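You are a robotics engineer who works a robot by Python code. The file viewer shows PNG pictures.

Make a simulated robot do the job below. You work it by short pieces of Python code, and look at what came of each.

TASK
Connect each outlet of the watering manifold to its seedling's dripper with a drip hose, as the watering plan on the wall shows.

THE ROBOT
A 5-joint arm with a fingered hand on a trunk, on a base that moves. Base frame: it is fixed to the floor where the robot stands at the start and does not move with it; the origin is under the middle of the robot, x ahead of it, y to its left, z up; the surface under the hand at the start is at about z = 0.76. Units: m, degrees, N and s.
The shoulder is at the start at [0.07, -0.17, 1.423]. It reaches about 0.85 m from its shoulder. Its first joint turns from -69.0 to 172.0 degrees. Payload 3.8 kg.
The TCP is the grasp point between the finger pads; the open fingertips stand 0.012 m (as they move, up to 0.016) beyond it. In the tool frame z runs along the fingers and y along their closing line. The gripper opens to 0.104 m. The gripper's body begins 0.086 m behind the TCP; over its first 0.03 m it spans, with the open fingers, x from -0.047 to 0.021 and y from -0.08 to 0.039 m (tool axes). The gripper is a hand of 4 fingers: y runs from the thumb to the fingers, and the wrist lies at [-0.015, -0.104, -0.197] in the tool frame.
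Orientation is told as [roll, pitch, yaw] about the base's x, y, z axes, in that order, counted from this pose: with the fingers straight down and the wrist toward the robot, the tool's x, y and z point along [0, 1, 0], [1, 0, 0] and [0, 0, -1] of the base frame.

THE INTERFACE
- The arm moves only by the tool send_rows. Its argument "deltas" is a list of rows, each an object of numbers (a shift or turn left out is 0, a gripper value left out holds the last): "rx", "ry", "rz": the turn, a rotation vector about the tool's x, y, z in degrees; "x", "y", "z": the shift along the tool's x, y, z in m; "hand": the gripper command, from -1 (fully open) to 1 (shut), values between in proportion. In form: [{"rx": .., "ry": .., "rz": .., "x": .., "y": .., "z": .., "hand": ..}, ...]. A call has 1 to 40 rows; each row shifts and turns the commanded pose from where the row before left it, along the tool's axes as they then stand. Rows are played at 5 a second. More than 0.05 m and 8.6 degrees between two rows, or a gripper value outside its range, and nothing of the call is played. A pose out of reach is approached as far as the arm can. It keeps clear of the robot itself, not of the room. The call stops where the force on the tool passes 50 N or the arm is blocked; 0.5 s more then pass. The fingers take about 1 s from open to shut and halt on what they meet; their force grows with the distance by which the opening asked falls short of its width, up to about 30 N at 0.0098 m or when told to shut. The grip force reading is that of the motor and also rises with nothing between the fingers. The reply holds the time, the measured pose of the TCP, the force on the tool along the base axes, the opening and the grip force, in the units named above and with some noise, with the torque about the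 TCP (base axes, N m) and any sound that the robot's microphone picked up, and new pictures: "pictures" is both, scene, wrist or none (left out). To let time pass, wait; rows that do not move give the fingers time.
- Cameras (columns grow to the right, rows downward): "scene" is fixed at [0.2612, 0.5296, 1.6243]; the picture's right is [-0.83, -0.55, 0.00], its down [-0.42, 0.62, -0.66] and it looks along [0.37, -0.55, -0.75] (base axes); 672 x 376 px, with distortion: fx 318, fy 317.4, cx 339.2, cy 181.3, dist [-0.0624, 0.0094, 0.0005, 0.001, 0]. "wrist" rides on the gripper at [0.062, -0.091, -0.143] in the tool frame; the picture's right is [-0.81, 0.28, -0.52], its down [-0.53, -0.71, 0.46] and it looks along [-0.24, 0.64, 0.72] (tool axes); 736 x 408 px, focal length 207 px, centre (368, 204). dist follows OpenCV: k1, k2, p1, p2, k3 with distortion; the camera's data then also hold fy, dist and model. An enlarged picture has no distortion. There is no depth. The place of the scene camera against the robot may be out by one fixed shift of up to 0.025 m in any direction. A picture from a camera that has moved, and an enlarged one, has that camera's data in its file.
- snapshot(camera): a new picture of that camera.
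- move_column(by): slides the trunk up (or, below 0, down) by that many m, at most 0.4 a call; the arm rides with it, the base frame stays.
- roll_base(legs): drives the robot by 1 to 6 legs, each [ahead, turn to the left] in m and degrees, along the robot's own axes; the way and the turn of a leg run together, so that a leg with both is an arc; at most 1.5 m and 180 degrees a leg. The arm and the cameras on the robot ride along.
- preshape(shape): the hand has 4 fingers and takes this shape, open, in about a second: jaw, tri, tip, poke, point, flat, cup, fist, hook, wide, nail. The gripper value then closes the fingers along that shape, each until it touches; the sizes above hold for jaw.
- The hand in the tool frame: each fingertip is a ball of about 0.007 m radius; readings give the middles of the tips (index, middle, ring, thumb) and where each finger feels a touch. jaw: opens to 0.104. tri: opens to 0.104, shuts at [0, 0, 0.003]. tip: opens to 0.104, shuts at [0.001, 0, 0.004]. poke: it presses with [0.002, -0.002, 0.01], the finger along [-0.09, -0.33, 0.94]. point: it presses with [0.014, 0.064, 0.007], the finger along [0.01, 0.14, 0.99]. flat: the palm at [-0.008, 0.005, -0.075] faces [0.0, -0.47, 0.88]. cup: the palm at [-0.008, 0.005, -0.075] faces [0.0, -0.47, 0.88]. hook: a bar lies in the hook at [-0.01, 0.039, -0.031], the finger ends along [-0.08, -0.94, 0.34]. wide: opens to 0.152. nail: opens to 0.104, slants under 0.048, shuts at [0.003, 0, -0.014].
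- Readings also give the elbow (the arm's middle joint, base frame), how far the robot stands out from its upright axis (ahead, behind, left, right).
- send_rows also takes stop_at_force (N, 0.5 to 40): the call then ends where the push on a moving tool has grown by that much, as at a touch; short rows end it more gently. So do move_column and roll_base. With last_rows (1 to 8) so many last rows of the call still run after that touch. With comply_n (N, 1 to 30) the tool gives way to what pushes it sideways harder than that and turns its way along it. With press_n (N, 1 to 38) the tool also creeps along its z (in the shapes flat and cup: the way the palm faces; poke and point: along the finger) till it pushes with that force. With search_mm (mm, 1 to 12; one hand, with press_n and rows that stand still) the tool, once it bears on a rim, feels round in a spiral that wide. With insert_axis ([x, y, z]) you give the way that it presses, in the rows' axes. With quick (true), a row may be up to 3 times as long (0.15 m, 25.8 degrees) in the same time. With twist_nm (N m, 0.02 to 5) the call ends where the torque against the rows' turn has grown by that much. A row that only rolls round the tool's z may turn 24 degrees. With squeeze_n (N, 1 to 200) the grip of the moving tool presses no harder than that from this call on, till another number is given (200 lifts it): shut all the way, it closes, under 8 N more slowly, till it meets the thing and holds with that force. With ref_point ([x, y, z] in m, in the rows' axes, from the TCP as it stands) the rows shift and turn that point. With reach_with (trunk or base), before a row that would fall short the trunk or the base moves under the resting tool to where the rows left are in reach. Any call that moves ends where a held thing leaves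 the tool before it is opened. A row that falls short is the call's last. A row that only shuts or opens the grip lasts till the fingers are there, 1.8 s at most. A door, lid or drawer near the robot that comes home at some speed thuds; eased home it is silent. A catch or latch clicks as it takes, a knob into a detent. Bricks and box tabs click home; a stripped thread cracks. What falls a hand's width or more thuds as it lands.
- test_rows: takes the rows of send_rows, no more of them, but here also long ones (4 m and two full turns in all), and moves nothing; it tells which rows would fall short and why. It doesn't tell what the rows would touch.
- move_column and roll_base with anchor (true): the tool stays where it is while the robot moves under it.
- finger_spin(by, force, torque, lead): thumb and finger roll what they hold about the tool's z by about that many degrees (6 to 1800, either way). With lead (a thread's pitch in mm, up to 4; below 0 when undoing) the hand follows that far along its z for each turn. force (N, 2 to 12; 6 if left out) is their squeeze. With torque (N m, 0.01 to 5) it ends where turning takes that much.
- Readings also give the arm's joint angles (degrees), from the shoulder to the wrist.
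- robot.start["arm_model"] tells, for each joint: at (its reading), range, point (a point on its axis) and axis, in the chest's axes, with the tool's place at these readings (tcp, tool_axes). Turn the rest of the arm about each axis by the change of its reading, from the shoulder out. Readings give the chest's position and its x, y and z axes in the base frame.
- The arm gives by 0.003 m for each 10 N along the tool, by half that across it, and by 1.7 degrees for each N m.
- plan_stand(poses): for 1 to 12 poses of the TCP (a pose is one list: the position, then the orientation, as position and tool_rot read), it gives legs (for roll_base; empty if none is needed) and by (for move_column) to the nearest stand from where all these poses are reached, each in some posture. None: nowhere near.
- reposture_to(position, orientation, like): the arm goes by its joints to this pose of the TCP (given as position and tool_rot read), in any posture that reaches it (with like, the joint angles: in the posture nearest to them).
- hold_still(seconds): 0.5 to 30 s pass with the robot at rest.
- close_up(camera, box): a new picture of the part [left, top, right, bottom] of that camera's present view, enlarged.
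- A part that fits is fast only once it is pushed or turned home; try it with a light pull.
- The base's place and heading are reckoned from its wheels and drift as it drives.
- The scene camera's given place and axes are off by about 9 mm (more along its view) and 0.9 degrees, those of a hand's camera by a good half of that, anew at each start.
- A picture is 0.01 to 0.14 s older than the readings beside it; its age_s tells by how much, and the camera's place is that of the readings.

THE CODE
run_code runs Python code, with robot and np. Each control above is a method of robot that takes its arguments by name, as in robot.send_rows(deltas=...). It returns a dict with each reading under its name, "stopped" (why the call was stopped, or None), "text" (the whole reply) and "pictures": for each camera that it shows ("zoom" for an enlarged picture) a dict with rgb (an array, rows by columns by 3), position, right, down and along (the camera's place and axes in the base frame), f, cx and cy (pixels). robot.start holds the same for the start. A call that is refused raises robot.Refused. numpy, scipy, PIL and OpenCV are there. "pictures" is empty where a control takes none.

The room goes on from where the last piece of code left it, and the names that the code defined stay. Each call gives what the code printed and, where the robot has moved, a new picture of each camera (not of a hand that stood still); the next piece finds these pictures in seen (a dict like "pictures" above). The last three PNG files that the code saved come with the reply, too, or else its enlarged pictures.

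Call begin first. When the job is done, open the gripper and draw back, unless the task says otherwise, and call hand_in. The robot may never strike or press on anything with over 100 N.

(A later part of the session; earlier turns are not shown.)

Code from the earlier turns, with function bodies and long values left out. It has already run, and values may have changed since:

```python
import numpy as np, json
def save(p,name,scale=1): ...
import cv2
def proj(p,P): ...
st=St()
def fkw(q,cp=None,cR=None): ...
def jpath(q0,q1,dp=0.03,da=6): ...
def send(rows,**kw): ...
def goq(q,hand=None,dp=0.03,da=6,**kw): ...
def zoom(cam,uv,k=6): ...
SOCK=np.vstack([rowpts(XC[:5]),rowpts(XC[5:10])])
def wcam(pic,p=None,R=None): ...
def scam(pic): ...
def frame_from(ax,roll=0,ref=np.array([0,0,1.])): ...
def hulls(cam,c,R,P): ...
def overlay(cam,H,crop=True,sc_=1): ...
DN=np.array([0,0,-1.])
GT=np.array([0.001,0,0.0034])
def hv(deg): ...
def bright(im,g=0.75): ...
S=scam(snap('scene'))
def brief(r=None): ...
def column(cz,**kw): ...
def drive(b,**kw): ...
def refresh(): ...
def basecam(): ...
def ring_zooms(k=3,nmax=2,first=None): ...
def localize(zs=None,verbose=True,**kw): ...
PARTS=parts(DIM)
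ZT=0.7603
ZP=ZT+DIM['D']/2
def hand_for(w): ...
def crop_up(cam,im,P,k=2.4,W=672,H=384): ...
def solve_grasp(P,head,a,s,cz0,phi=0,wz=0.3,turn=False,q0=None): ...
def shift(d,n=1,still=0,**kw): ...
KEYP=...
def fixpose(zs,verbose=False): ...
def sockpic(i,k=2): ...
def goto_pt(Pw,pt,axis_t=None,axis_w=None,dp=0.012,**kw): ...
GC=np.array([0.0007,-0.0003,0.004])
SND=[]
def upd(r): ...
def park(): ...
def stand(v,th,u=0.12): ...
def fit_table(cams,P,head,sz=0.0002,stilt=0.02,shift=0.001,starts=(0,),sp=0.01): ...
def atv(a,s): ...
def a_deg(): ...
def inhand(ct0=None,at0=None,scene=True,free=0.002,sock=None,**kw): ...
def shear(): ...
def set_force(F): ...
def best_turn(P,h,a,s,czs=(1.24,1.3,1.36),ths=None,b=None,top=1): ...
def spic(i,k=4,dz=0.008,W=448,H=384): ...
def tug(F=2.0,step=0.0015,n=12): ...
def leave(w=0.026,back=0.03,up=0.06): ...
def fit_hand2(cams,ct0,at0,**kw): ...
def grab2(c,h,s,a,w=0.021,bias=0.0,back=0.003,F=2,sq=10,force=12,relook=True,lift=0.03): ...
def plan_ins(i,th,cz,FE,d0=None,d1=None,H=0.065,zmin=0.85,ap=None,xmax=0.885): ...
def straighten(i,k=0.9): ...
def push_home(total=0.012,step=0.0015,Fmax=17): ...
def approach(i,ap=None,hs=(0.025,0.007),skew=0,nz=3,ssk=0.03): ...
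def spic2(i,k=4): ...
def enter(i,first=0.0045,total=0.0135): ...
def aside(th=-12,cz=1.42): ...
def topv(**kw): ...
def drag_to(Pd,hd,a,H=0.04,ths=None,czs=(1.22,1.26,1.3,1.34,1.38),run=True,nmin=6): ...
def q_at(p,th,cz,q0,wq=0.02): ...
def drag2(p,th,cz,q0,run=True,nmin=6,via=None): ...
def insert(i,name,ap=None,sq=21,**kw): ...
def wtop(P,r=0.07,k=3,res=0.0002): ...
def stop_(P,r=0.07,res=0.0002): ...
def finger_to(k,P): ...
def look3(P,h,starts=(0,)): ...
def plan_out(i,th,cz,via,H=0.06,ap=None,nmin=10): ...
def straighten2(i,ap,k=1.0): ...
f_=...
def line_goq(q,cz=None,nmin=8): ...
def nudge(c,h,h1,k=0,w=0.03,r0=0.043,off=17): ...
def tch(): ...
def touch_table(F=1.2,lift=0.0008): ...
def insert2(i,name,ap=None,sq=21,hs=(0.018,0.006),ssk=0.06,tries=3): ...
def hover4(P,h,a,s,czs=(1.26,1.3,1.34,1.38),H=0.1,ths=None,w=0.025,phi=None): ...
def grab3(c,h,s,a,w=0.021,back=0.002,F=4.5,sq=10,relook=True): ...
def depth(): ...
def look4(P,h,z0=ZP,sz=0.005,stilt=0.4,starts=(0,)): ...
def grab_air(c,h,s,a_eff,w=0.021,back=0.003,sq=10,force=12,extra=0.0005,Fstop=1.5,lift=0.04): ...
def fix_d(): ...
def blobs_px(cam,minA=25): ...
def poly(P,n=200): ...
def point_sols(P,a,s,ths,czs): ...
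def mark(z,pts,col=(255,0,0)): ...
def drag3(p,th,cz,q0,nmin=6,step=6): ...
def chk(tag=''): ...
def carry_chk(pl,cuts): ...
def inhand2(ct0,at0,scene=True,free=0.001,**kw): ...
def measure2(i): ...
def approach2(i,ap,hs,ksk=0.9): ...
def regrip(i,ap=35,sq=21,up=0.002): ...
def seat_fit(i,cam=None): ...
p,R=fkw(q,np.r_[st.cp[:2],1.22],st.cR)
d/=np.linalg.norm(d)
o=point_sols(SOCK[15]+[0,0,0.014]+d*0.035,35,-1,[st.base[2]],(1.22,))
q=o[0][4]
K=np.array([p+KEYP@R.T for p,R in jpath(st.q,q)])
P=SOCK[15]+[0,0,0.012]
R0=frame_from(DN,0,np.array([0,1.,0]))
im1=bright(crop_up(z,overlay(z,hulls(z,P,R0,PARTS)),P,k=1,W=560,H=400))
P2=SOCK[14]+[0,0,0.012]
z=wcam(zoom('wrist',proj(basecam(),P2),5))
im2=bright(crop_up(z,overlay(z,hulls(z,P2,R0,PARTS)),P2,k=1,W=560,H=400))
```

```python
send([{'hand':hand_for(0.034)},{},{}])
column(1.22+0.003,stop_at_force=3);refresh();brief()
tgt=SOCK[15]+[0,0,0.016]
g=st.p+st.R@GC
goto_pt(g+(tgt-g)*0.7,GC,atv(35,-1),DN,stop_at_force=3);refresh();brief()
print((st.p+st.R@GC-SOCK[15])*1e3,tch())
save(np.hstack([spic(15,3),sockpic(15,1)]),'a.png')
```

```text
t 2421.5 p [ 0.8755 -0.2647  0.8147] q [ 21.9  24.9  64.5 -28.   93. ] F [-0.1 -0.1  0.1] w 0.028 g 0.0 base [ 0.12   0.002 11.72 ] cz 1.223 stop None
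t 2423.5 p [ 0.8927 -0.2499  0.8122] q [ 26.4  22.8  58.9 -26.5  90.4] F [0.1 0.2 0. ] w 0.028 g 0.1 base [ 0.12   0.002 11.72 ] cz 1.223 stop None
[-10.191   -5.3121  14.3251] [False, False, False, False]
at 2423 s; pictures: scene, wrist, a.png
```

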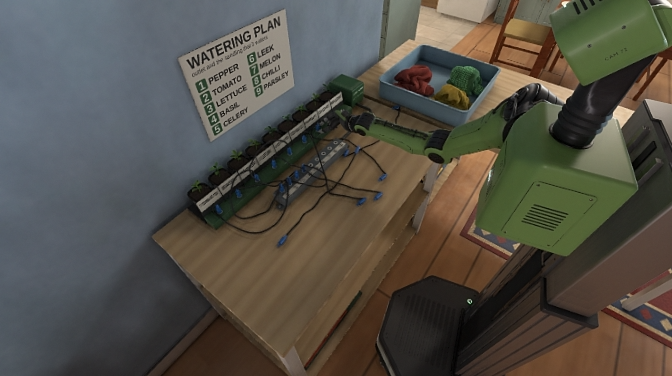

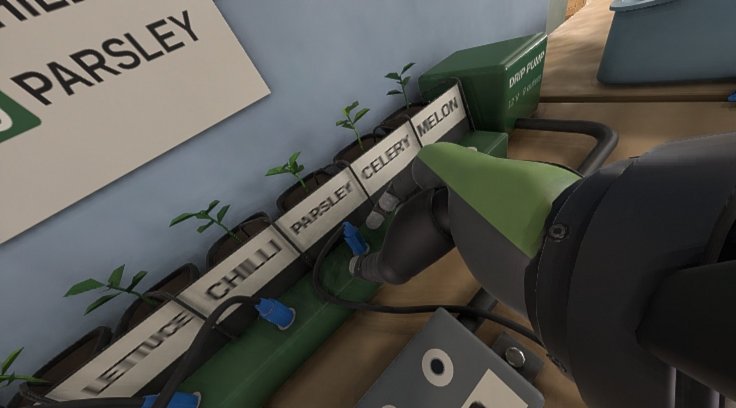

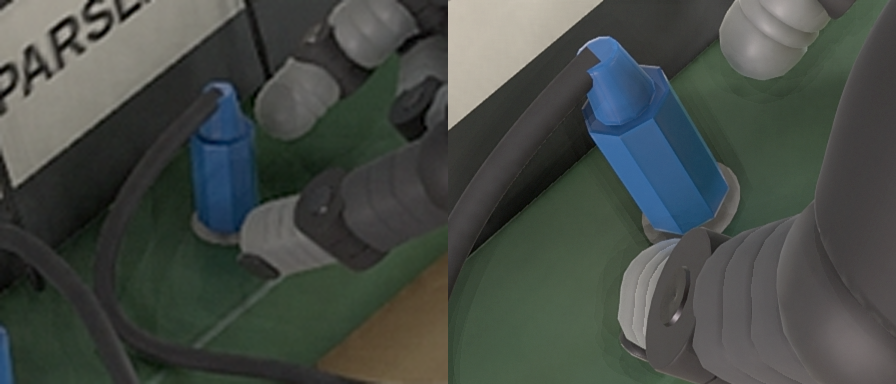

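```python
ct0=st.R.T@(SOCK[15]+[0,0,0.012]-st.p);at0=st.R.T@DN
P=st.p+st.R@ct0
cams=[wcam(zoom('wrist',proj(basecam(),P),6)),scam(zoom('scene',proj(S,P),6))]
o=fit_hand2(cams,ct0,at0,free=0.003,ssk=0.1)
print({k:(np.round(v*1e3,1) if k in('ct','sh') else v) for k,v in o.items() if k in ('ct','at','sh','inl')},ct0*1e3,at0)
P=st.p+st.R@o['ct'];R=st.R@o['Rt'];print((P+o['sh']-SOCK[15])*1e3,R[:,2])
save(np.hstack([bright(crop_up(cm,overlay(cm,hulls(cm,P+(o['sh'] if k else 0),R,PARTS)),P,k=(1,3.5)[k],W=(520,400)[k],H=360)) for k,cm in enumerate(cams)]),'a.png')
```

```text
{'ct': array([ 7.3,  0.6, 12.9]), 'at': array([-0.8105, -0.0242,  0.5852]), 'sh': array([0.7, 0.3, 0. ]), 'inl': 0.7073684210526315} [ 5.344   0.7214 14.7177] [-0.8202  0.0017  0.5721]
[ 0.2751  0.1674 14.6963] [-0.0004  0.0306 -0.9995]
at 2423 s; pictures: a.png
```

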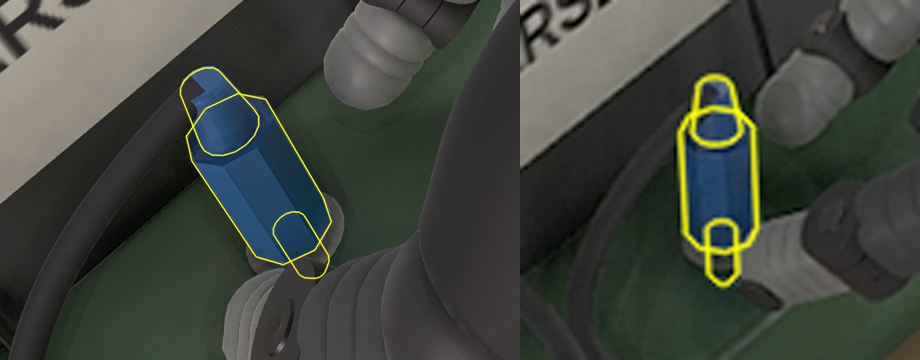

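```python
cw=st.p+st.R@o['ct']
goto_pt(cw+[0,0,0.002],GC,atv(35,-1),DN);refresh()
r=send([{'hand':hand_for(0.02)},{},{}]);refresh()
st.ct=GC+atv(35,-1)*0.002;st.at=atv(35,-1)
im=inhand2(st.ct,st.at,free=0.002,ssk=0.1)
print(tch(),st.F.round(1))
save(im,'a.png')
```

```text
ct [-1.6  0.1  6.9] a 35.1 skew -2.2 sh [-1.9  3.4 -0.1] inl 0.53 [2.8 1.3] [0.1, 32.6, 0.9]
[False, False, False, False] [-0.1 -0.   0. ]
at 2426 s; pictures: scene, wrist, a.png
```

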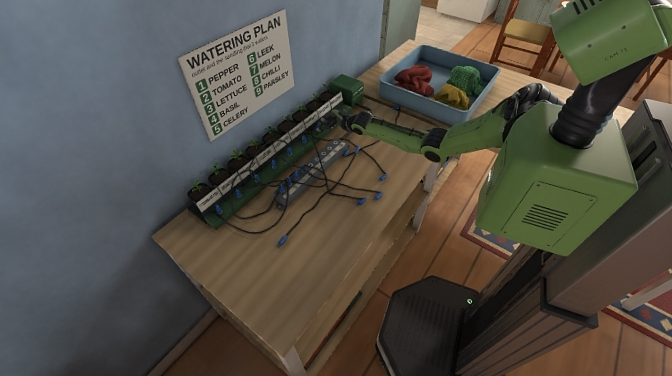

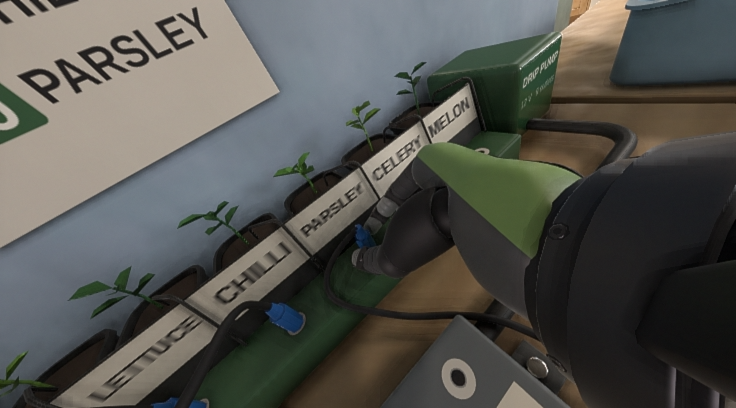

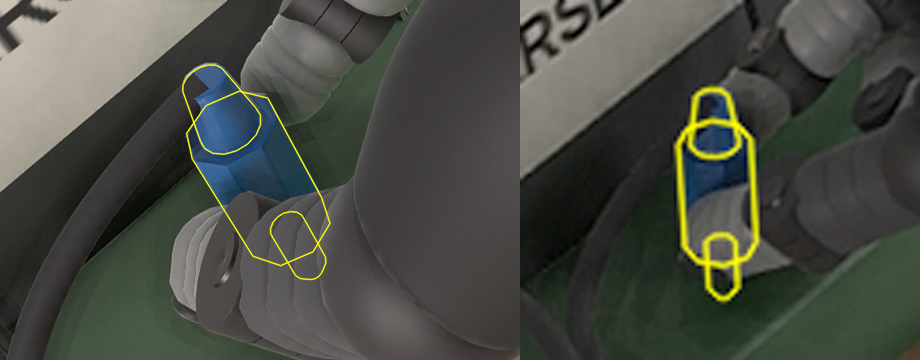

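```python
r=send([{'hand':1.0},{},{}],squeeze_n=6);refresh();print(r['gripper_force'],shear(),st.F.round(1),tch(),st.tips[[0,3]].round(4))
im=inhand2(st.ct,st.at,free=0.003,ssk=0.1);save(im,'a.png')
```

```text
5.9 [1.1, 23.2, 1.7] [ 0.   0.3 -0.3] [True, False, False, True] [[ 0.0011  0.011   0.0054]
 [ 0.     -0.0122  0.0037]]
ct [-1.2 -0.1  6.8] a 37.5 skew -0.2 sh [-2.4  3.8 -0.1] inl 0.49 [2.8 0.7] [1.1, 23.2, 1.7]
at 2428 s; pictures: scene, wrist, a.png
```

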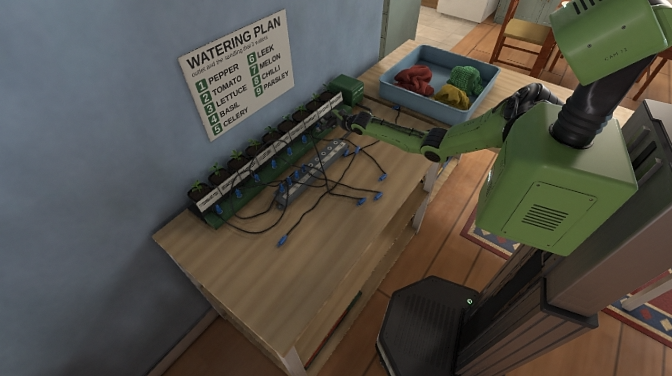

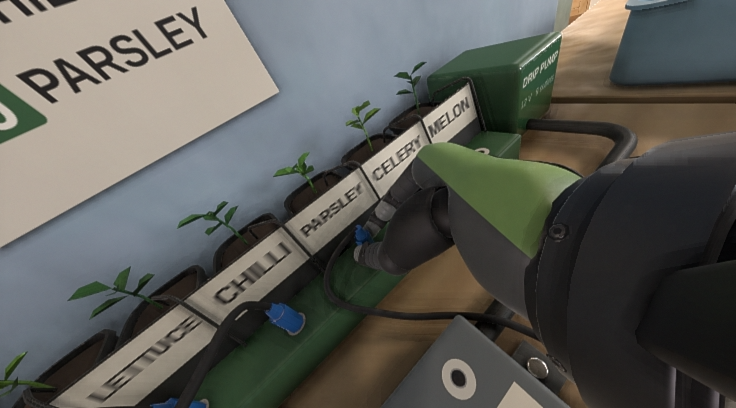

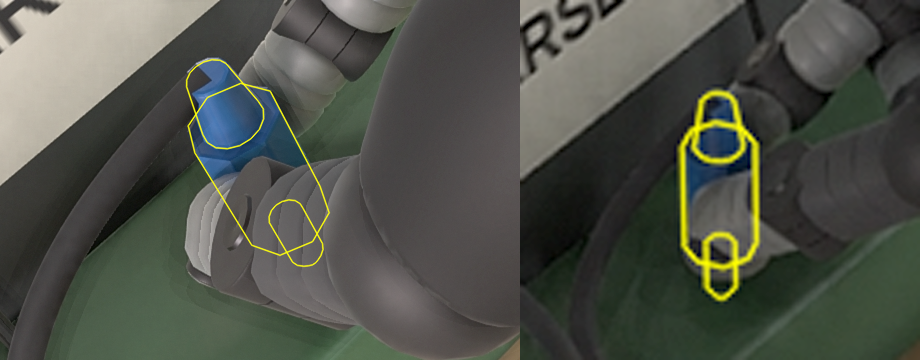

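```python
r=send([{'hand':1.0},{},{}],squeeze_n=21);refresh();print(r['gripper_force'],shear(),st.F.round(1),tch())
print(push_home(total=0.015,step=0.0012,Fmax=15));print(SND[-3:])
h,im=seat_fit(15);print(h);save(np.hstack([spic(15,3),sockpic(15,1)]),'a.png')
```

```text
21.1 [2.2, 22.2, 0.6] [-0.9  1.2  0.1] [True, False, False, True]
1.2:[-0.9, 0.7, 0.1]/21.6 2.4:[-0.4, -0.5, 1.8]/21.9 3.6:[-0.1, -0.7, 3.7]/21.5 4.8:[-0.4, -0.5, 5.0]/21.5 6.0:[-0.4, -1.1, 5.8]/21.5 7.2:[-0.5, -1.2, 7.2]/21.5 8.4:[-0.4, -1.0, 8.2]/21.3 9.6:[-0.7, -1.3, 8.1]/21.3 10.8:[-0.8, -1.0, 9.8]/21.3 12.0:[-2.5, -2.2, 10.6]/21.3 13.2:[-1.4, -2.4, 11.7]/21.3 14.4:[-1.7, -2.0, 13.0]/21.3 15.6:[-2.5, -2.9, 13.9]/21.3 [0.2, 21.3, 0.1] [True, False, False, True]
False
[(1857.8, 'heard: snap'), (2186.0, 'heard: snap'), (2354.4, 'heard: snap')]
-0.7208837232433916
at 2443 s; pictures: scene, wrist, a.png
```

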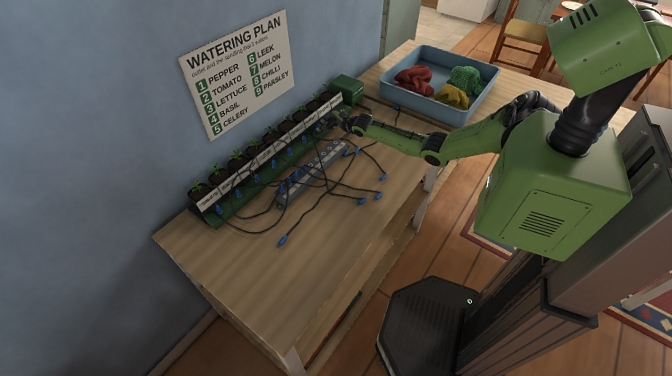

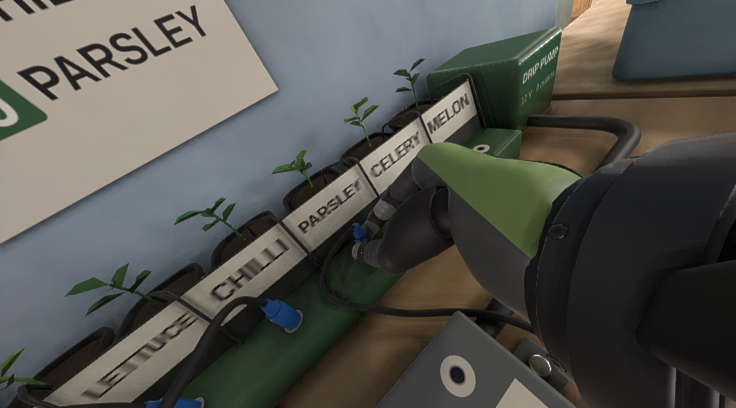

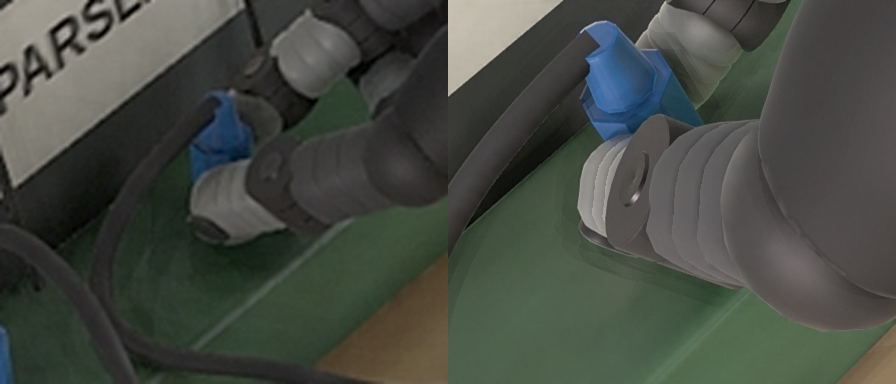

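```python
n0=len(SND)
ok=tug(F=2.5,n=16);print(ok,SND[n0:],shear());h,im1=seat_fit(15);p1=spic(15,3)
def reseat(F=6,n=12):
    log=[]
    for k in range(n):
        upd(robot.move_column(by=-0.0015));refresh();log.append(round(float(st.F[2]),1))
        if st.F[2]>F: break
    for k in range(n):
        upd(robot.move_column(by=0.0015));refresh();log.append(round(float(st.F[2]),1))
        if st.F[2]<2.5: break
    print('reseat',log)
reseat();print(SND[n0:])
leave(w=0.028);
h,im=seat_fit(15);print(h);save(np.hstack([p1,spic(15,3),cv2.resize(im,(274,384))]),'a.png')
```

```text
tug [11.8, 8.2, 5.1, 4.1, 3.1, 1.0, -0.3, 0.2, -2.1, -4.0] 
True [] [0.8, 22.6, 1.5]
reseat [-0.2, 0.9, 3.2, 5.0, 5.9, 8.0, 6.2, 4.7, 2.8, 1.6]
[]
F [ 0.5 -0.1 -1.3]
0.9741964699712152
at 2469 s; pictures: scene, wrist, a.png
```

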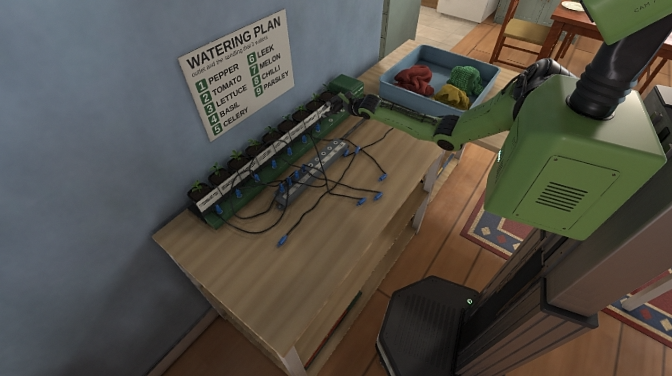

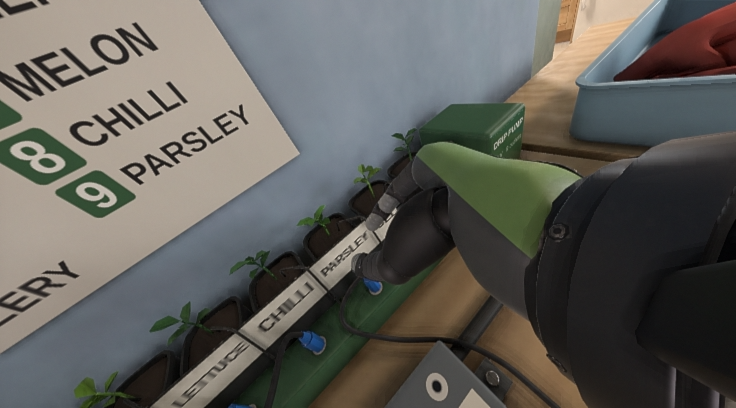

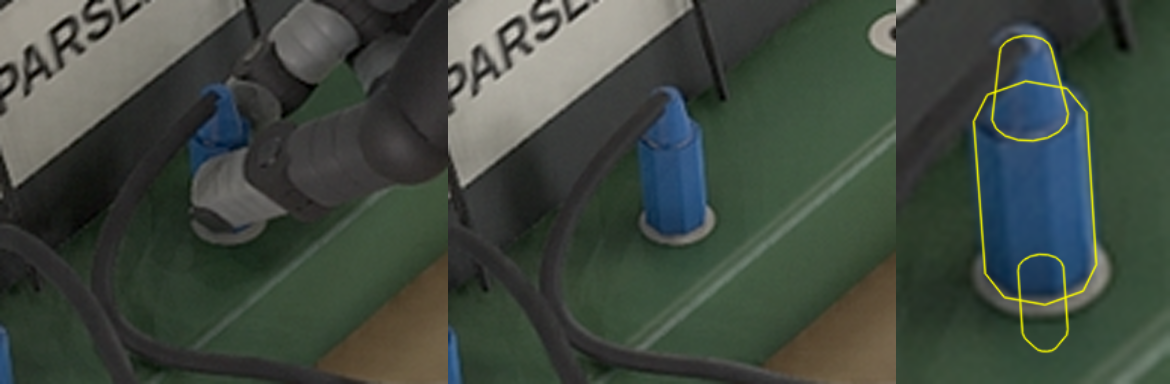

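```python
P=np.array([0.728,-0.262]);
for h in (-90,-75,-60):
    print(h,f_(best_turn(P,h,36,-1,czs=(1.26,1.3,1.34,1.38),top=2)))
column(1.40);shift([-0.06,0,0]);refresh()
save(stop_([0.73,-0.25,0.765],r=0.11),'a.png')
```

```text
-90 2.2 th64 cz1.34 [-46, 53, 75, -54, 83]
-75 6.5 th49 cz1.26 [-48, 68, 96, -60, 76]
-60 0.1 th10 cz1.34 [8, 17, 70, -31, -29]
at 2473 s; pictures: scene, wrist, a.png
```

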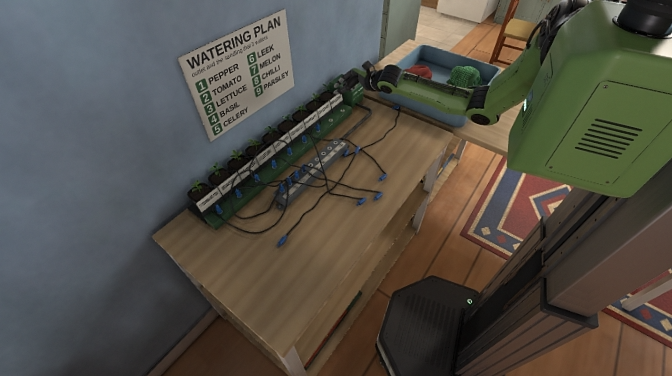

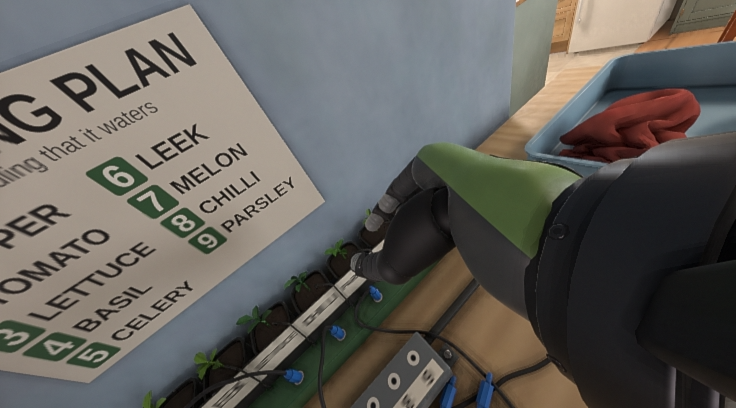

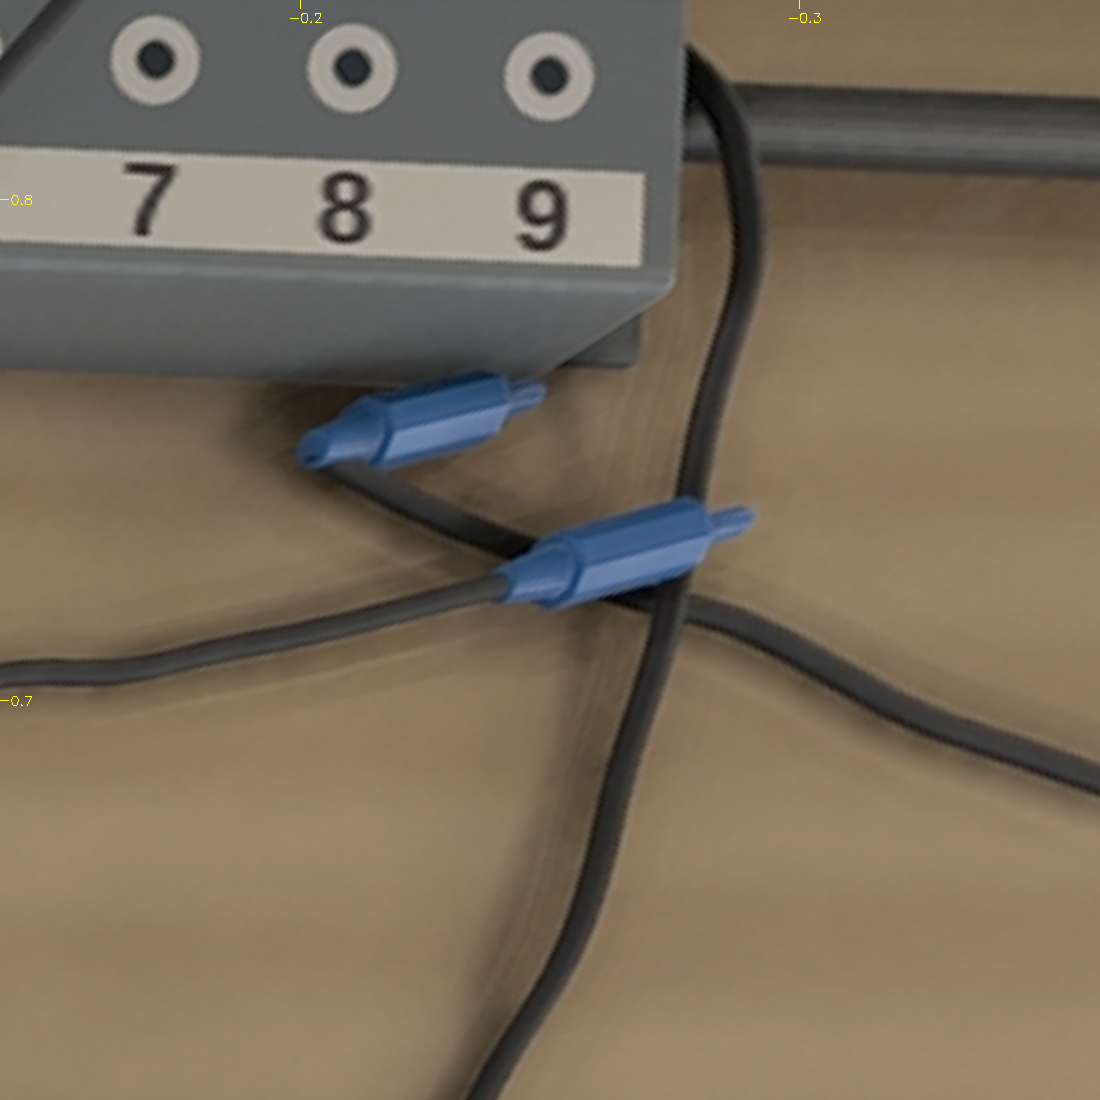

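```python
P=np.array([0.724,-0.255])
for v in (0,0.05,0.1):
    b=stand(v,0)
    for a in (30,35,40):
        out=[]
        for h in (-78,-72,-66):
            o=best_turn(P,h,a,-1,czs=(1.28,1.32,1.36,1.40),b=b,ths=np.arange(-45,40,4.))
            out.append('%s h%d'%(f_(o),o[0][3]) if o else None)
        print(v,a,out)
```

```text
0 30 ['5.9 th31 cz1.28 [-15, 44, 92, -51, 25] h-72', '1.4 th27 cz1.28 [-9, 39, 91, -51, 15] h-71', '0.3 th11 cz1.32 [8, 18, 76, -41, -19] h-65']
0 35 [None, '13.6 th15 cz1.28 [2, 24, 88, -45, -17] h-61', '3.2 th15 cz1.28 [2, 24, 88, -45, -17] h-61']
0 40 [None, None, '12.6 th3 cz1.28 [10, 9, 82, -40, -43] h-55']
0.05 30 ['1.1 th23 cz1.28 [-6, 38, 87, -52, 15] h-78', '0.3 th11 cz1.32 [8, 22, 74, -41, -13] h-71', '0.6 th-9 cz1.32 [23, 2, 59, -36, -42] h-67']
0.05 35 ['14.1 th19 cz1.28 [-4, 34, 87, -45, -2] h-67', '3.4 th15 cz1.28 [1, 29, 85, -45, -9] h-67', '0.3 th3 cz1.28 [12, 14, 79, -44, -30] h-65']
0.05 40 [None, '15.2 th3 cz1.28 [10, 14, 80, -39, -36] h-60', '3.7 th3 cz1.28 [10, 14, 80, -39, -36] h-60']
0.1 30 ['0.3 th11 cz1.32 [9, 26, 70, -40, -7] h-77', '0.3 th-9 cz1.32 [25, 6, 55, -34, -37] h-73', '1.7 th35 cz1.40 [-13, 41, 50, -8, 19] h-64']
0.1 35 ['3.1 th19 cz1.28 [-4, 38, 83, -44, 6] h-74', '0.3 th7 cz1.28 [9, 24, 78, -44, -18] h-72', '0.5 th19 cz1.36 [0, 32, 63, -24, -5] h-67']
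0.1 40 ['17.6 th7 cz1.28 [7, 24, 79, -39, -24] h-65', '4.9 th7 cz1.28 [7, 24, 79, -39, -24] h-65', '0.2 th-1 cz1.28 [14, 14, 74, -38, -37] h-65']
at 2473 s; pictures: none, as the robot has not moved
```

```python
park();drive(stand(0.075,10));refresh();localize(ring_zooms(k=2.5,nmax=3));brief()
P=np.array([0.722,-0.255])
hover4(P,-72,33,-1,czs=(1.28,1.32,1.36),H=0.1,ths=np.arange(-10,25,3.))
localize(ring_zooms(k=2.5,nmax=3))
c,h=look4(P,-72,z0=ZP+0.007);save(st.pz,'a.png');brief()
```

```text
park dips 1.039841985424951
loc rings [4, 5, 6, 7, 8, 16, 17] d(mm) [-2.5 -3.1 -0.3] deg [ 0.04  0.02 -0.19] res 0.13 Twb [-0.0002  0.0039 -2.0786]
t 2485.6 p [ 0.6711 -0.1095  1.0556] q [ -9.8  17.9 112.  -35.2  14.9] F [ 0.3 -0.   0.2] w 0.0266 g 0.1 base [0.123 0.068 8.   ] cz 1.470 stop None
0.3 th8 cz1.28 [9, 23, 81, -46, -16]
[  9.  22.  80. -47. -16.] 1.28 {'pos': 0.0, 'phi': 0.5, 'skew': -0.3, 'a': 32.4, 'turn': 0.0}
loc rings [4, 5, 6, 7, 8] d(mm) [-0.2 -0.1  0.3] deg [ 0.02 -0.01 -0.17] res 0.25 Twb [ 0.0004  0.006  -2.2521]
plug [ 0.7229 -0.2544  0.7751] height 14.8 head -75.8 pitch 3.2 inl 0.75
t 2496.0 p [ 0.7219 -0.2539  0.8728] q [  9.2  22.3  80.4 -47.5 -16.6] F [-0.2  0.1  0.1] w 0.0232 g 0.0 base [0.123 0.07  7.821] cz 1.379 stop None
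at 2496 s; pictures: scene, wrist, a.png
```

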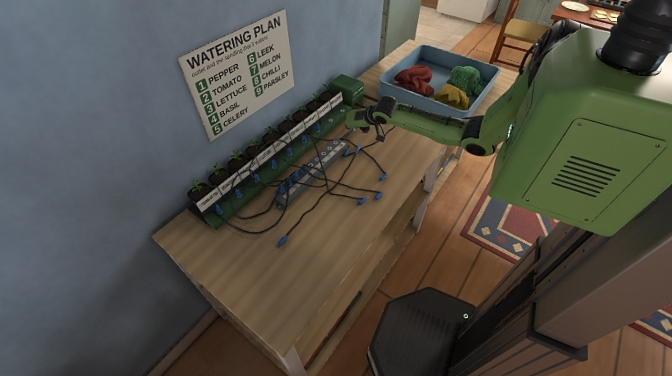

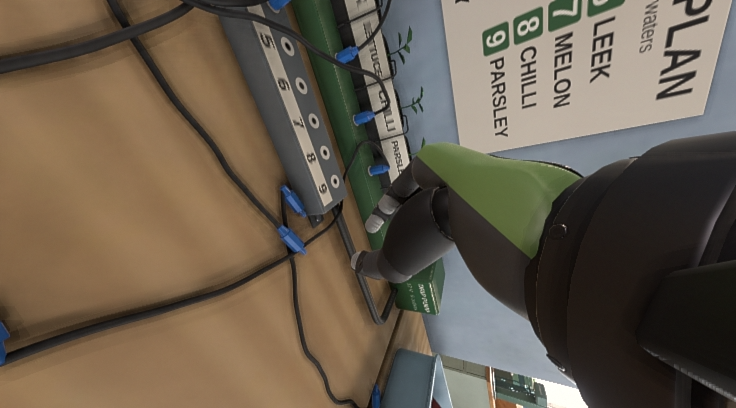

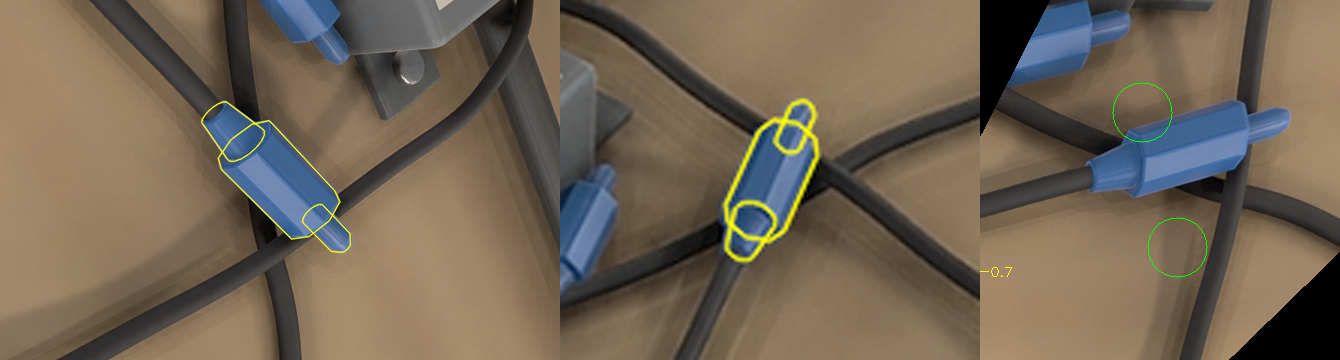

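```python
for a_ in (33,35,37):
    q,cz,e=solve_grasp(c,h,a_,-1,1.285,phi=0.5,q0=st.q);print(a_,q.round(),round(cz,3),{k:round(float(v),1) for k,v in e.items()})
```

```text
33 [ 10.  22.  80. -50. -13.] 1.283 {'pos': 0.0, 'phi': 0.5, 'skew': -1.2, 'a': 30.5, 'turn': 0.0}
35 [ 10.  23.  81. -49. -14.] 1.282 {'pos': 0.0, 'phi': 0.5, 'skew': -1.9, 'a': 31.1, 'turn': 0.0}
37 [ 10.  23.  81. -49. -15.] 1.28 {'pos': 0.0, 'phi': 0.5, 'skew': -2.6, 'a': 31.7, 'turn': 0.0}
at 2496 s; pictures: none, as the robot has not moved
```

```python
def grab_air(c,h,s,a,w=0.021,back=0.003,dz=0.0,sq=10,force=12,lift=0.03):
    st.s=s;send([{'hand':hand_for(w)},{},{}])
    def tgt(c,h): return np.array([c[0],c[1],c[2]+dz])-back*hv(h)+(-st.tips[[0,3],1].mean()-0.0005)*st.R[:,1]*[1,1,0]
    g=st.p+st.R@GT;shift(np.r_[(tgt(c,h)-g)[:2],0]);column(st.cp[2]-(g[2]-c[2]-0.035));refresh()
    try:
        c2,h2=look4(c,h,z0=c[2],sz=0.001)
        if np.linalg.norm(c2-c)<0.005: c=c2
    except Exception as e: print('relook failed',e)
    g=st.p+st.R@GT;d=(tgt(c,h)-g)[:2]
    if np.linalg.norm(d)>0.0007: shift(np.r_[d,0]);refresh()
    g=st.p+st.R@GT
    column(st.cp[2]-(g[2]-tgt(c,h)[2]),stop_at_force=2);refresh();g=st.p+st.R@GT
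    if g[2]-tgt(c,h)[2]>0.0006 and st.F[2]<1.5: column(st.cp[2]-(g[2]-tgt(c,h)[2]));refresh();g=st.p+st.R@GT
    print('down',((g-tgt(c,h))*1e3).round(1),st.F.round(1),tch())
    r=send([{'hand':1.0},{},{}],squeeze_n=sq);print('closed',r['gripper_force'],shear(),st.F.round(1))
    upd(robot.move_column(by=0.012));set_force(force);column(st.cp[2]+lift);refresh()
    ct0,at0=np.array([0,0,0.004])+atv(a,s)*back,atv(a,s)
    try: im=inhand(ct0,at0,scene=False)
    except Exception as e: print(e);im=np.zeros((8,8,3),np.uint8);st.fit={'inl':0}
    if st.fit['inl']<0.25 or abs(a_deg()-a)>20: print('fit doubtful -> nominal');st.ct,st.at=ct0,at0
    return im
q,cz,e=solve_grasp(c,h,38,-1,1.285,phi=0.5,q0=st.q);goq(q);refresh()
im=grab_air(c,h,-1,30,w=0.021,back=0.0025,dz=0.0,lift=0.02);print(depth());save(im,'a.png')
```

```text
plug [ 0.7268 -0.2571  0.7702] height 9.9 head -81.9 pitch 12.3 inl 0.60
down [-0.7  0.3 -2. ] [-0.3  0.2  0.2] [False, False, False, False]
closed 9.8 [0.8, 22.7, 0.5] [0.1 0.1 0.1]
STOPPED stopped in row 3: the held thing left the tool; the commanded pose is now the measured one
force 26.8 shear [11.4, -17.8, -1.5]
plug not seen
fit doubtful -> nominal
(np.float64(5.553589838486224), np.float64(6.088972745734184))
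at 2512 s; pictures: scene, wrist, a.png
```

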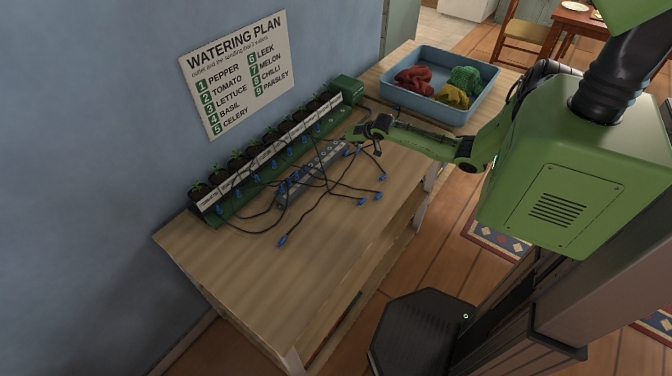

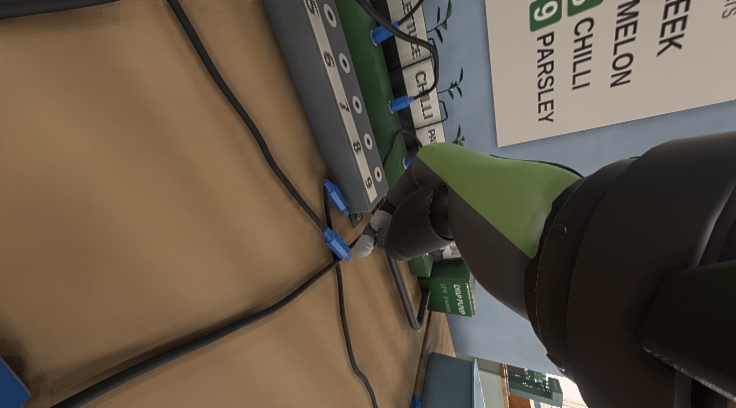

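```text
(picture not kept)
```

```python
send([{'hand':hand_for(0.024)},{},{}],squeeze_n=10);column(st.cp[2]+0.06);refresh();localize(ring_zooms(k=2.5,nmax=3))
c,h=look4(c,h,z0=ZP+0.005);save(st.pz,'a.png');brief()
```

```text
loc rings [4, 5, 6, 7, 8] d(mm) [ 0.8 -0.7 -0.1] deg [-0.    0.   -0.04] res 0.20 Twb [ 0.0014  0.0059 -2.2966]
plug [ 0.7201 -0.2548  0.7759] height 15.6 head -76.0 pitch 2.7 inl 0.73
t 2515.7 p [ 0.7212 -0.2515  0.8689] q [  9.3  22.4  81.9 -49.5 -15. ] F [ 0.4 -0.2  0.1] w 0.021 g 0.0 base [0.124 0.07  7.776] cz 1.369 stop None
at 2516 s; pictures: scene, wrist, a.png
```

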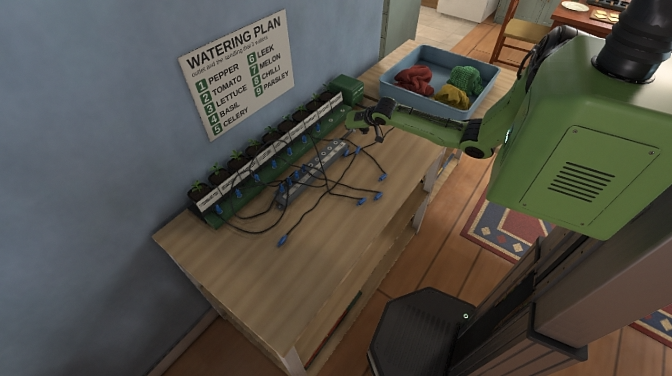

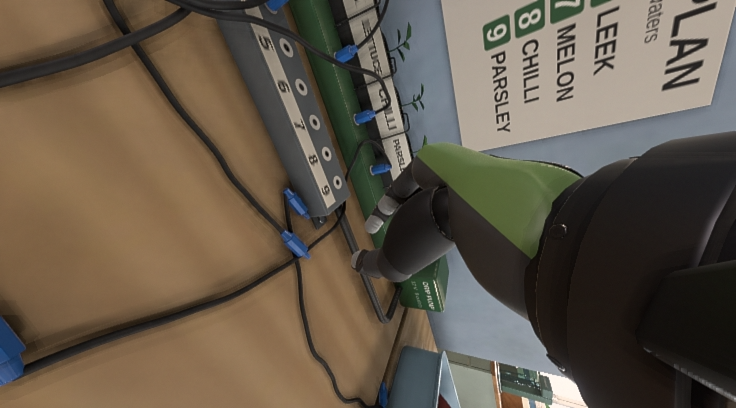

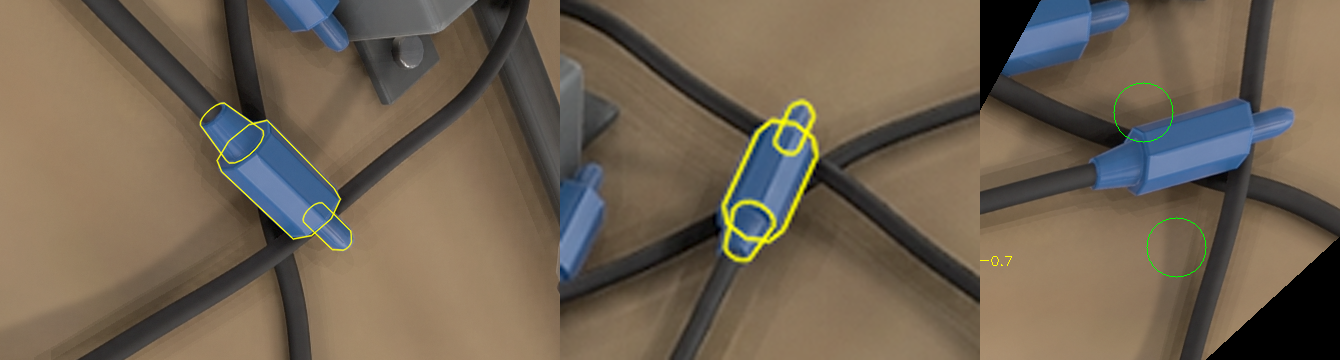

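```python
def tg_air(c,h,back=0.0025,dz=0.0): return np.array([c[0],c[1],c[2]+dz])-back*hv(h)+(-st.tips[[0,3],1].mean()-0.0005)*st.R[:,1]*[1,1,0]
send([{'hand':hand_for(0.021)},{},{}])
g=st.p+st.R@GT;T=tg_air(c,h)
shift(np.r_[(T-g)[:2],0]);refresh();g=st.p+st.R@GT;column(st.cp[2]-(g[2]-T[2]-0.012));refresh()
ok=fixpose(ring_zooms(k=2.5,nmax=3),True)
g=st.p+st.R@GT;print((g-T)*1e3)
z=wcam(zoom('wrist',proj(basecam(),c),6));R_=frame_from(hv(h)*np.cos(np.radians(st.pitch))+np.array([0,0,np.sin(np.radians(st.pitch))]),0)
save(bright(crop_up(z,overlay(z,hulls(z,c,R_,PARTS)),c,k=1,W=700,H=400)),'a.png')
```

```text
fix [5, 6, 7, 8] [-0.4  0.1 -1.6] [-0.05  0.04  0.02] res 0.17
[ 0.5721 -0.0711 13.4365]
at 2519 s; pictures: scene, wrist, a.png
```

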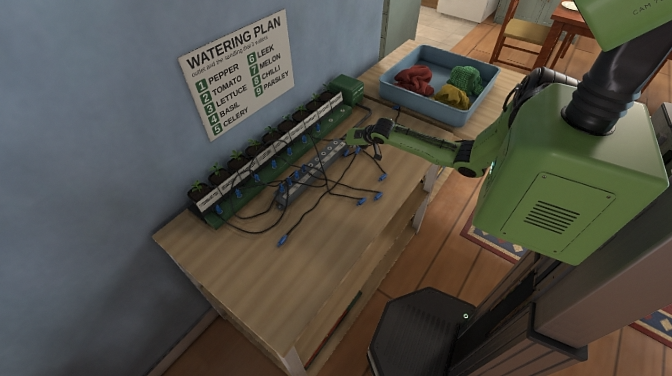

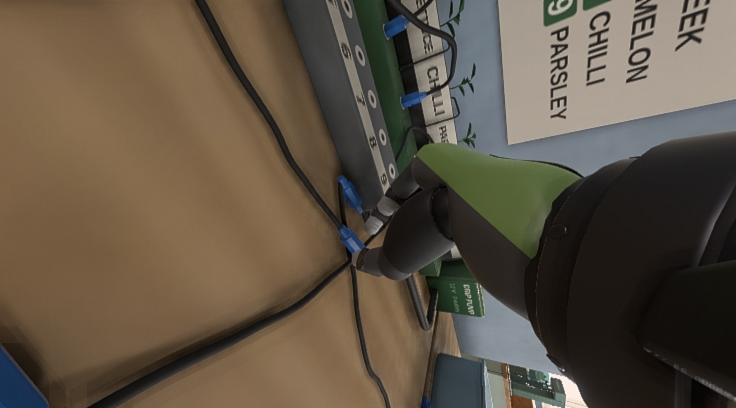

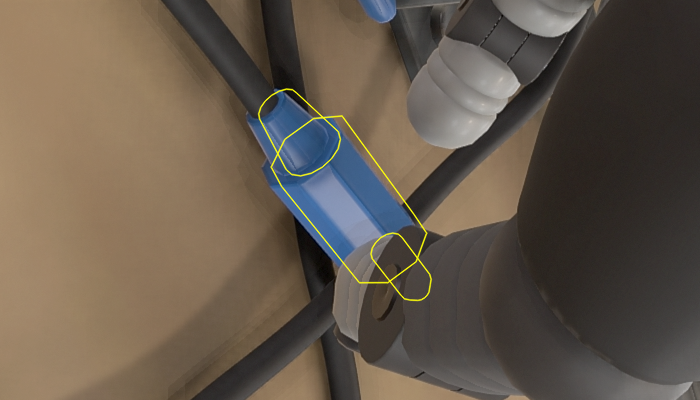

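```python
z1=z
cz_low=st.cp[2]
column(st.cp[2]+0.08);refresh();fixpose(ring_zooms(k=2.5,nmax=3),True)
z2=wcam(zoom('wrist',proj(basecam(),c),6));z3=scam(zoom('scene',proj(S,c),6))
st.sel=(c,R_)
try:
    for cams in ([z1,z2],[z1,z3],[z1,z2,z3]):
        c2,h2,R2,inl=fit_table(cams,c,h,sz=0.01,stilt=0.4);print(c2,(c2[2]-ZT)*1e3,h2,np.degrees(np.arcsin(R2[2,2])),inl)
finally: st.sel=None
save(np.hstack([bright(crop_up(zz,overlay(zz,hulls(zz,c2,R2,PARTS)),c2,k=k,W=420,H=400)) for zz,k in ((z1,1),(z2,1),(z3,3))]),'a.png')
```

```text
fix [4, 5, 6, 7, 8] [ 0.1  0.3 -0.7] [-0.03  0.03  0.01] res 0.22
[ 0.7189 -0.2543  0.7748] 14.53943341834718 -75.6999844577649 2.0999846197565706 0.3767123287671233
[ 0.7206 -0.2558  0.7735] 13.151489395396233 -79.39063645851516 6.559297195057077 0.4143835616438356
[ 0.7228 -0.2569  0.7717] 11.392214639613375 -77.699619640958 5.652665852650224 0.4486301369863014
at 2521 s; pictures: scene, wrist, a.png
```

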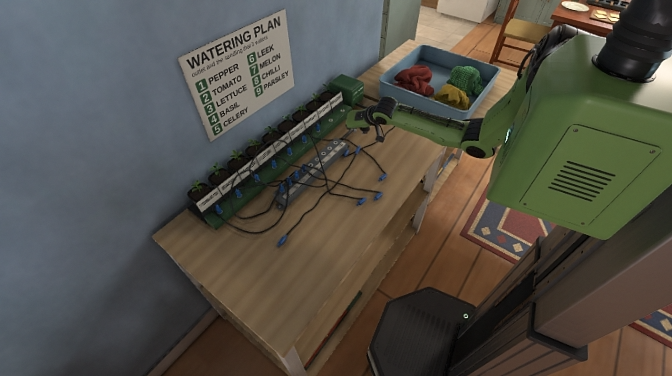

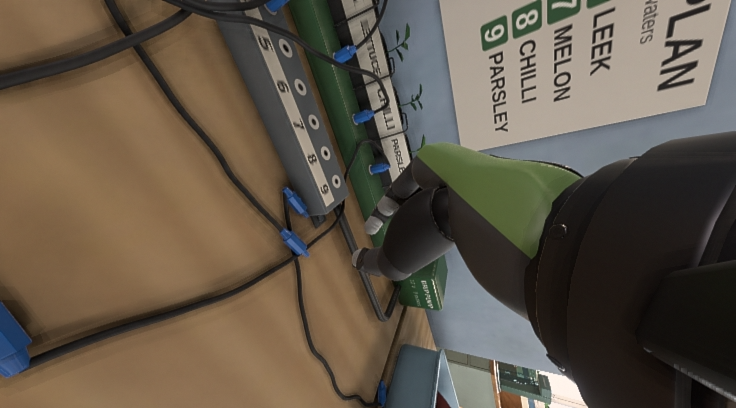

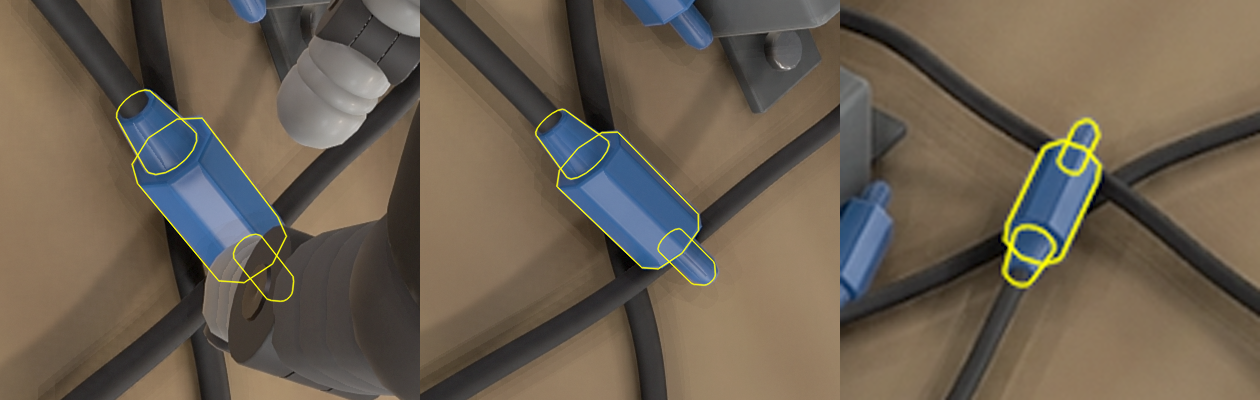

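```python
c=np.array([0.7210,-0.2560,0.7728]);h=-77.5
T=tg_air(c,h,back=0.002)
g=st.p+st.R@GT;shift(np.r_[(T-g)[:2],0]);refresh();g=st.p+st.R@GT;column(st.cp[2]-(g[2]-T[2]-0.012));refresh()
fixpose(ring_zooms(k=2.5,nmax=3),True);g=st.p+st.R@GT;print((g-T)*1e3)
column(st.cp[2]-(g[2]-T[2]));refresh();fixpose(ring_zooms(k=2.5,nmax=3),True);g=st.p+st.R@GT;print((g-T)*1e3,st.F.round(1),tch())
r=send([{'hand':1.0},{},{}],squeeze_n=8);print('closed',r['gripper_force'],shear(),st.F.round(1))
column(st.cp[2]+0.03);refresh();print(shear(),st.r['gripper_force'])
im=inhand(np.array([0,0,0.004])+atv(28,-1)*0.002,atv(28,-1),scene=False);print(depth());save(im,'a.png')
```

```text
fix [5, 6, 7, 8] [ 0.2  0.5 -0.3] [-0.03  0.01 -0.01] res 0.23
[-0.373   0.9191 11.68  ]
fix [5, 6, 7] [-0.6 -0.5  0.2] [-0.   -0.01  0.01] res 0.11
[ 0.0567  0.6313 -0.1105] [-0.4  0.1  0.2] [False, False, False, False]
closed 8.6 [1.5, 23.4, 1.1] [0.2 0.  0.1]
[1.5, 23.4, 1.1] 8.3
inhand ct [-1.8  0.8  5.5] a 25.0 skew -0.8 sh [0. 0. 0.] inl 0.53 out 0.00 [414] dist 23.4 g 8.3
(np.float64(2.3308218709454605), np.float64(0.8217444227379139))
at 2529 s; pictures: scene, wrist, a.png
```

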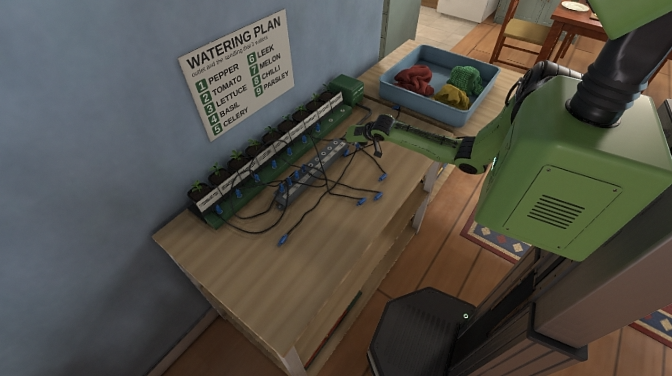

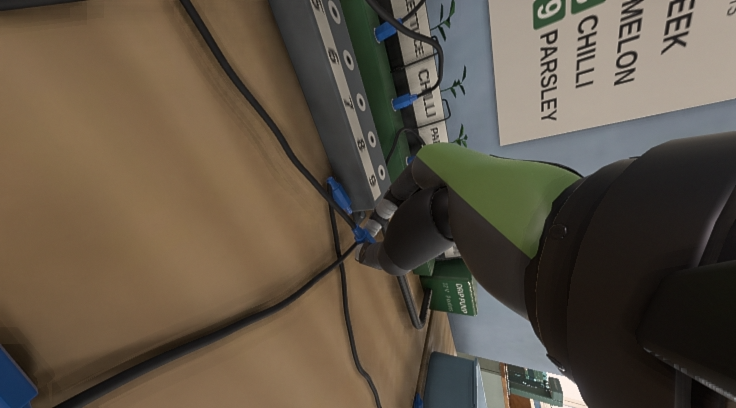

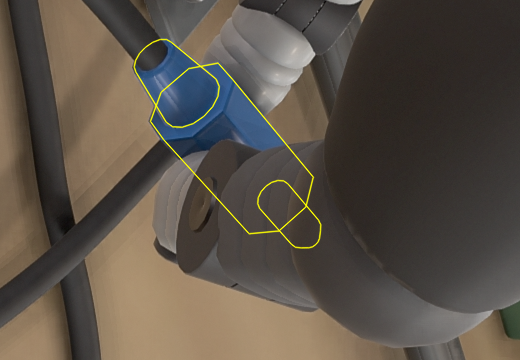

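```python
for Pd in ((0.60,-0.45),(0.57,-0.48),(0.62,-0.5)):
    for hd in (-130,-115,-100,-85,-70,-55):
        o=best_turn(np.array(Pd),hd,36,-1,czs=(1.26,1.3,1.34,1.38),ths=np.arange(-45,45,4.))
        print(Pd,hd,f_(o) if o else None,o[0][3] if o else '')
```

```text
(0.6, -0.45) -130 2.0 th35 cz1.38 [-13, 45, 41, -50, 65] -131
(0.6, -0.45) -115 1.9 th35 cz1.34 [-35, 53, 65, -48, 71] -114
(0.6, -0.45) -100 2.5 th15 cz1.26 [-24, 57, 87, -50, 41] -98
(0.6, -0.45) -85 0.3 th-1 cz1.34 [4, 31, 65, -28, -8] -85
(0.6, -0.45) -70 1.1 th15 cz1.34 [-21, 48, 66, -10, 16] -70
(0.6, -0.45) -55 2.8 th19 cz1.34 [-27, 52, 60, 6, 16] -58
(0.57, -0.48) -130 3.2 th35 cz1.38 [-22, 46, 45, -44, 69] -126
(0.57, -0.48) -115 1.7 th35 cz1.34 [-40, 53, 64, -44, 76] -115
(0.57, -0.48) -100 1.5 th7 cz1.26 [-15, 51, 86, -49, 28] -99
(0.57, -0.48) -85 0.5 th3 cz1.38 [0, 35, 53, -15, -2] -85
(0.57, -0.48) -70 1.5 th15 cz1.38 [-16, 44, 50, 2, 11] -71
(0.57, -0.48) -55 2.5 th19 cz1.34 [-30, 53, 52, 18, 14] -54
(0.62, -0.5) -130 9.0 th15 cz1.26 [-3, 50, 68, -62, 38] -122
(0.62, -0.5) -115 2.7 th31 cz1.34 [-22, 52, 49, -36, 57] -112
(0.62, -0.5) -100 0.8 th3 cz1.26 [5, 41, 71, -47, 9] -100
(0.62, -0.5) -85 1.6 th-33 cz1.26 [39, 2, 43, -32, -49] -87
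(0.62, -0.5) -70 2.0 th19 cz1.30 [-28, 58, 60, -4, 29] -70
(0.62, -0.5) -55 3.4 th23 cz1.30 [-31, 59, 47, 21, 23] -53
at 2529 s; pictures: none, as the robot has not moved
```

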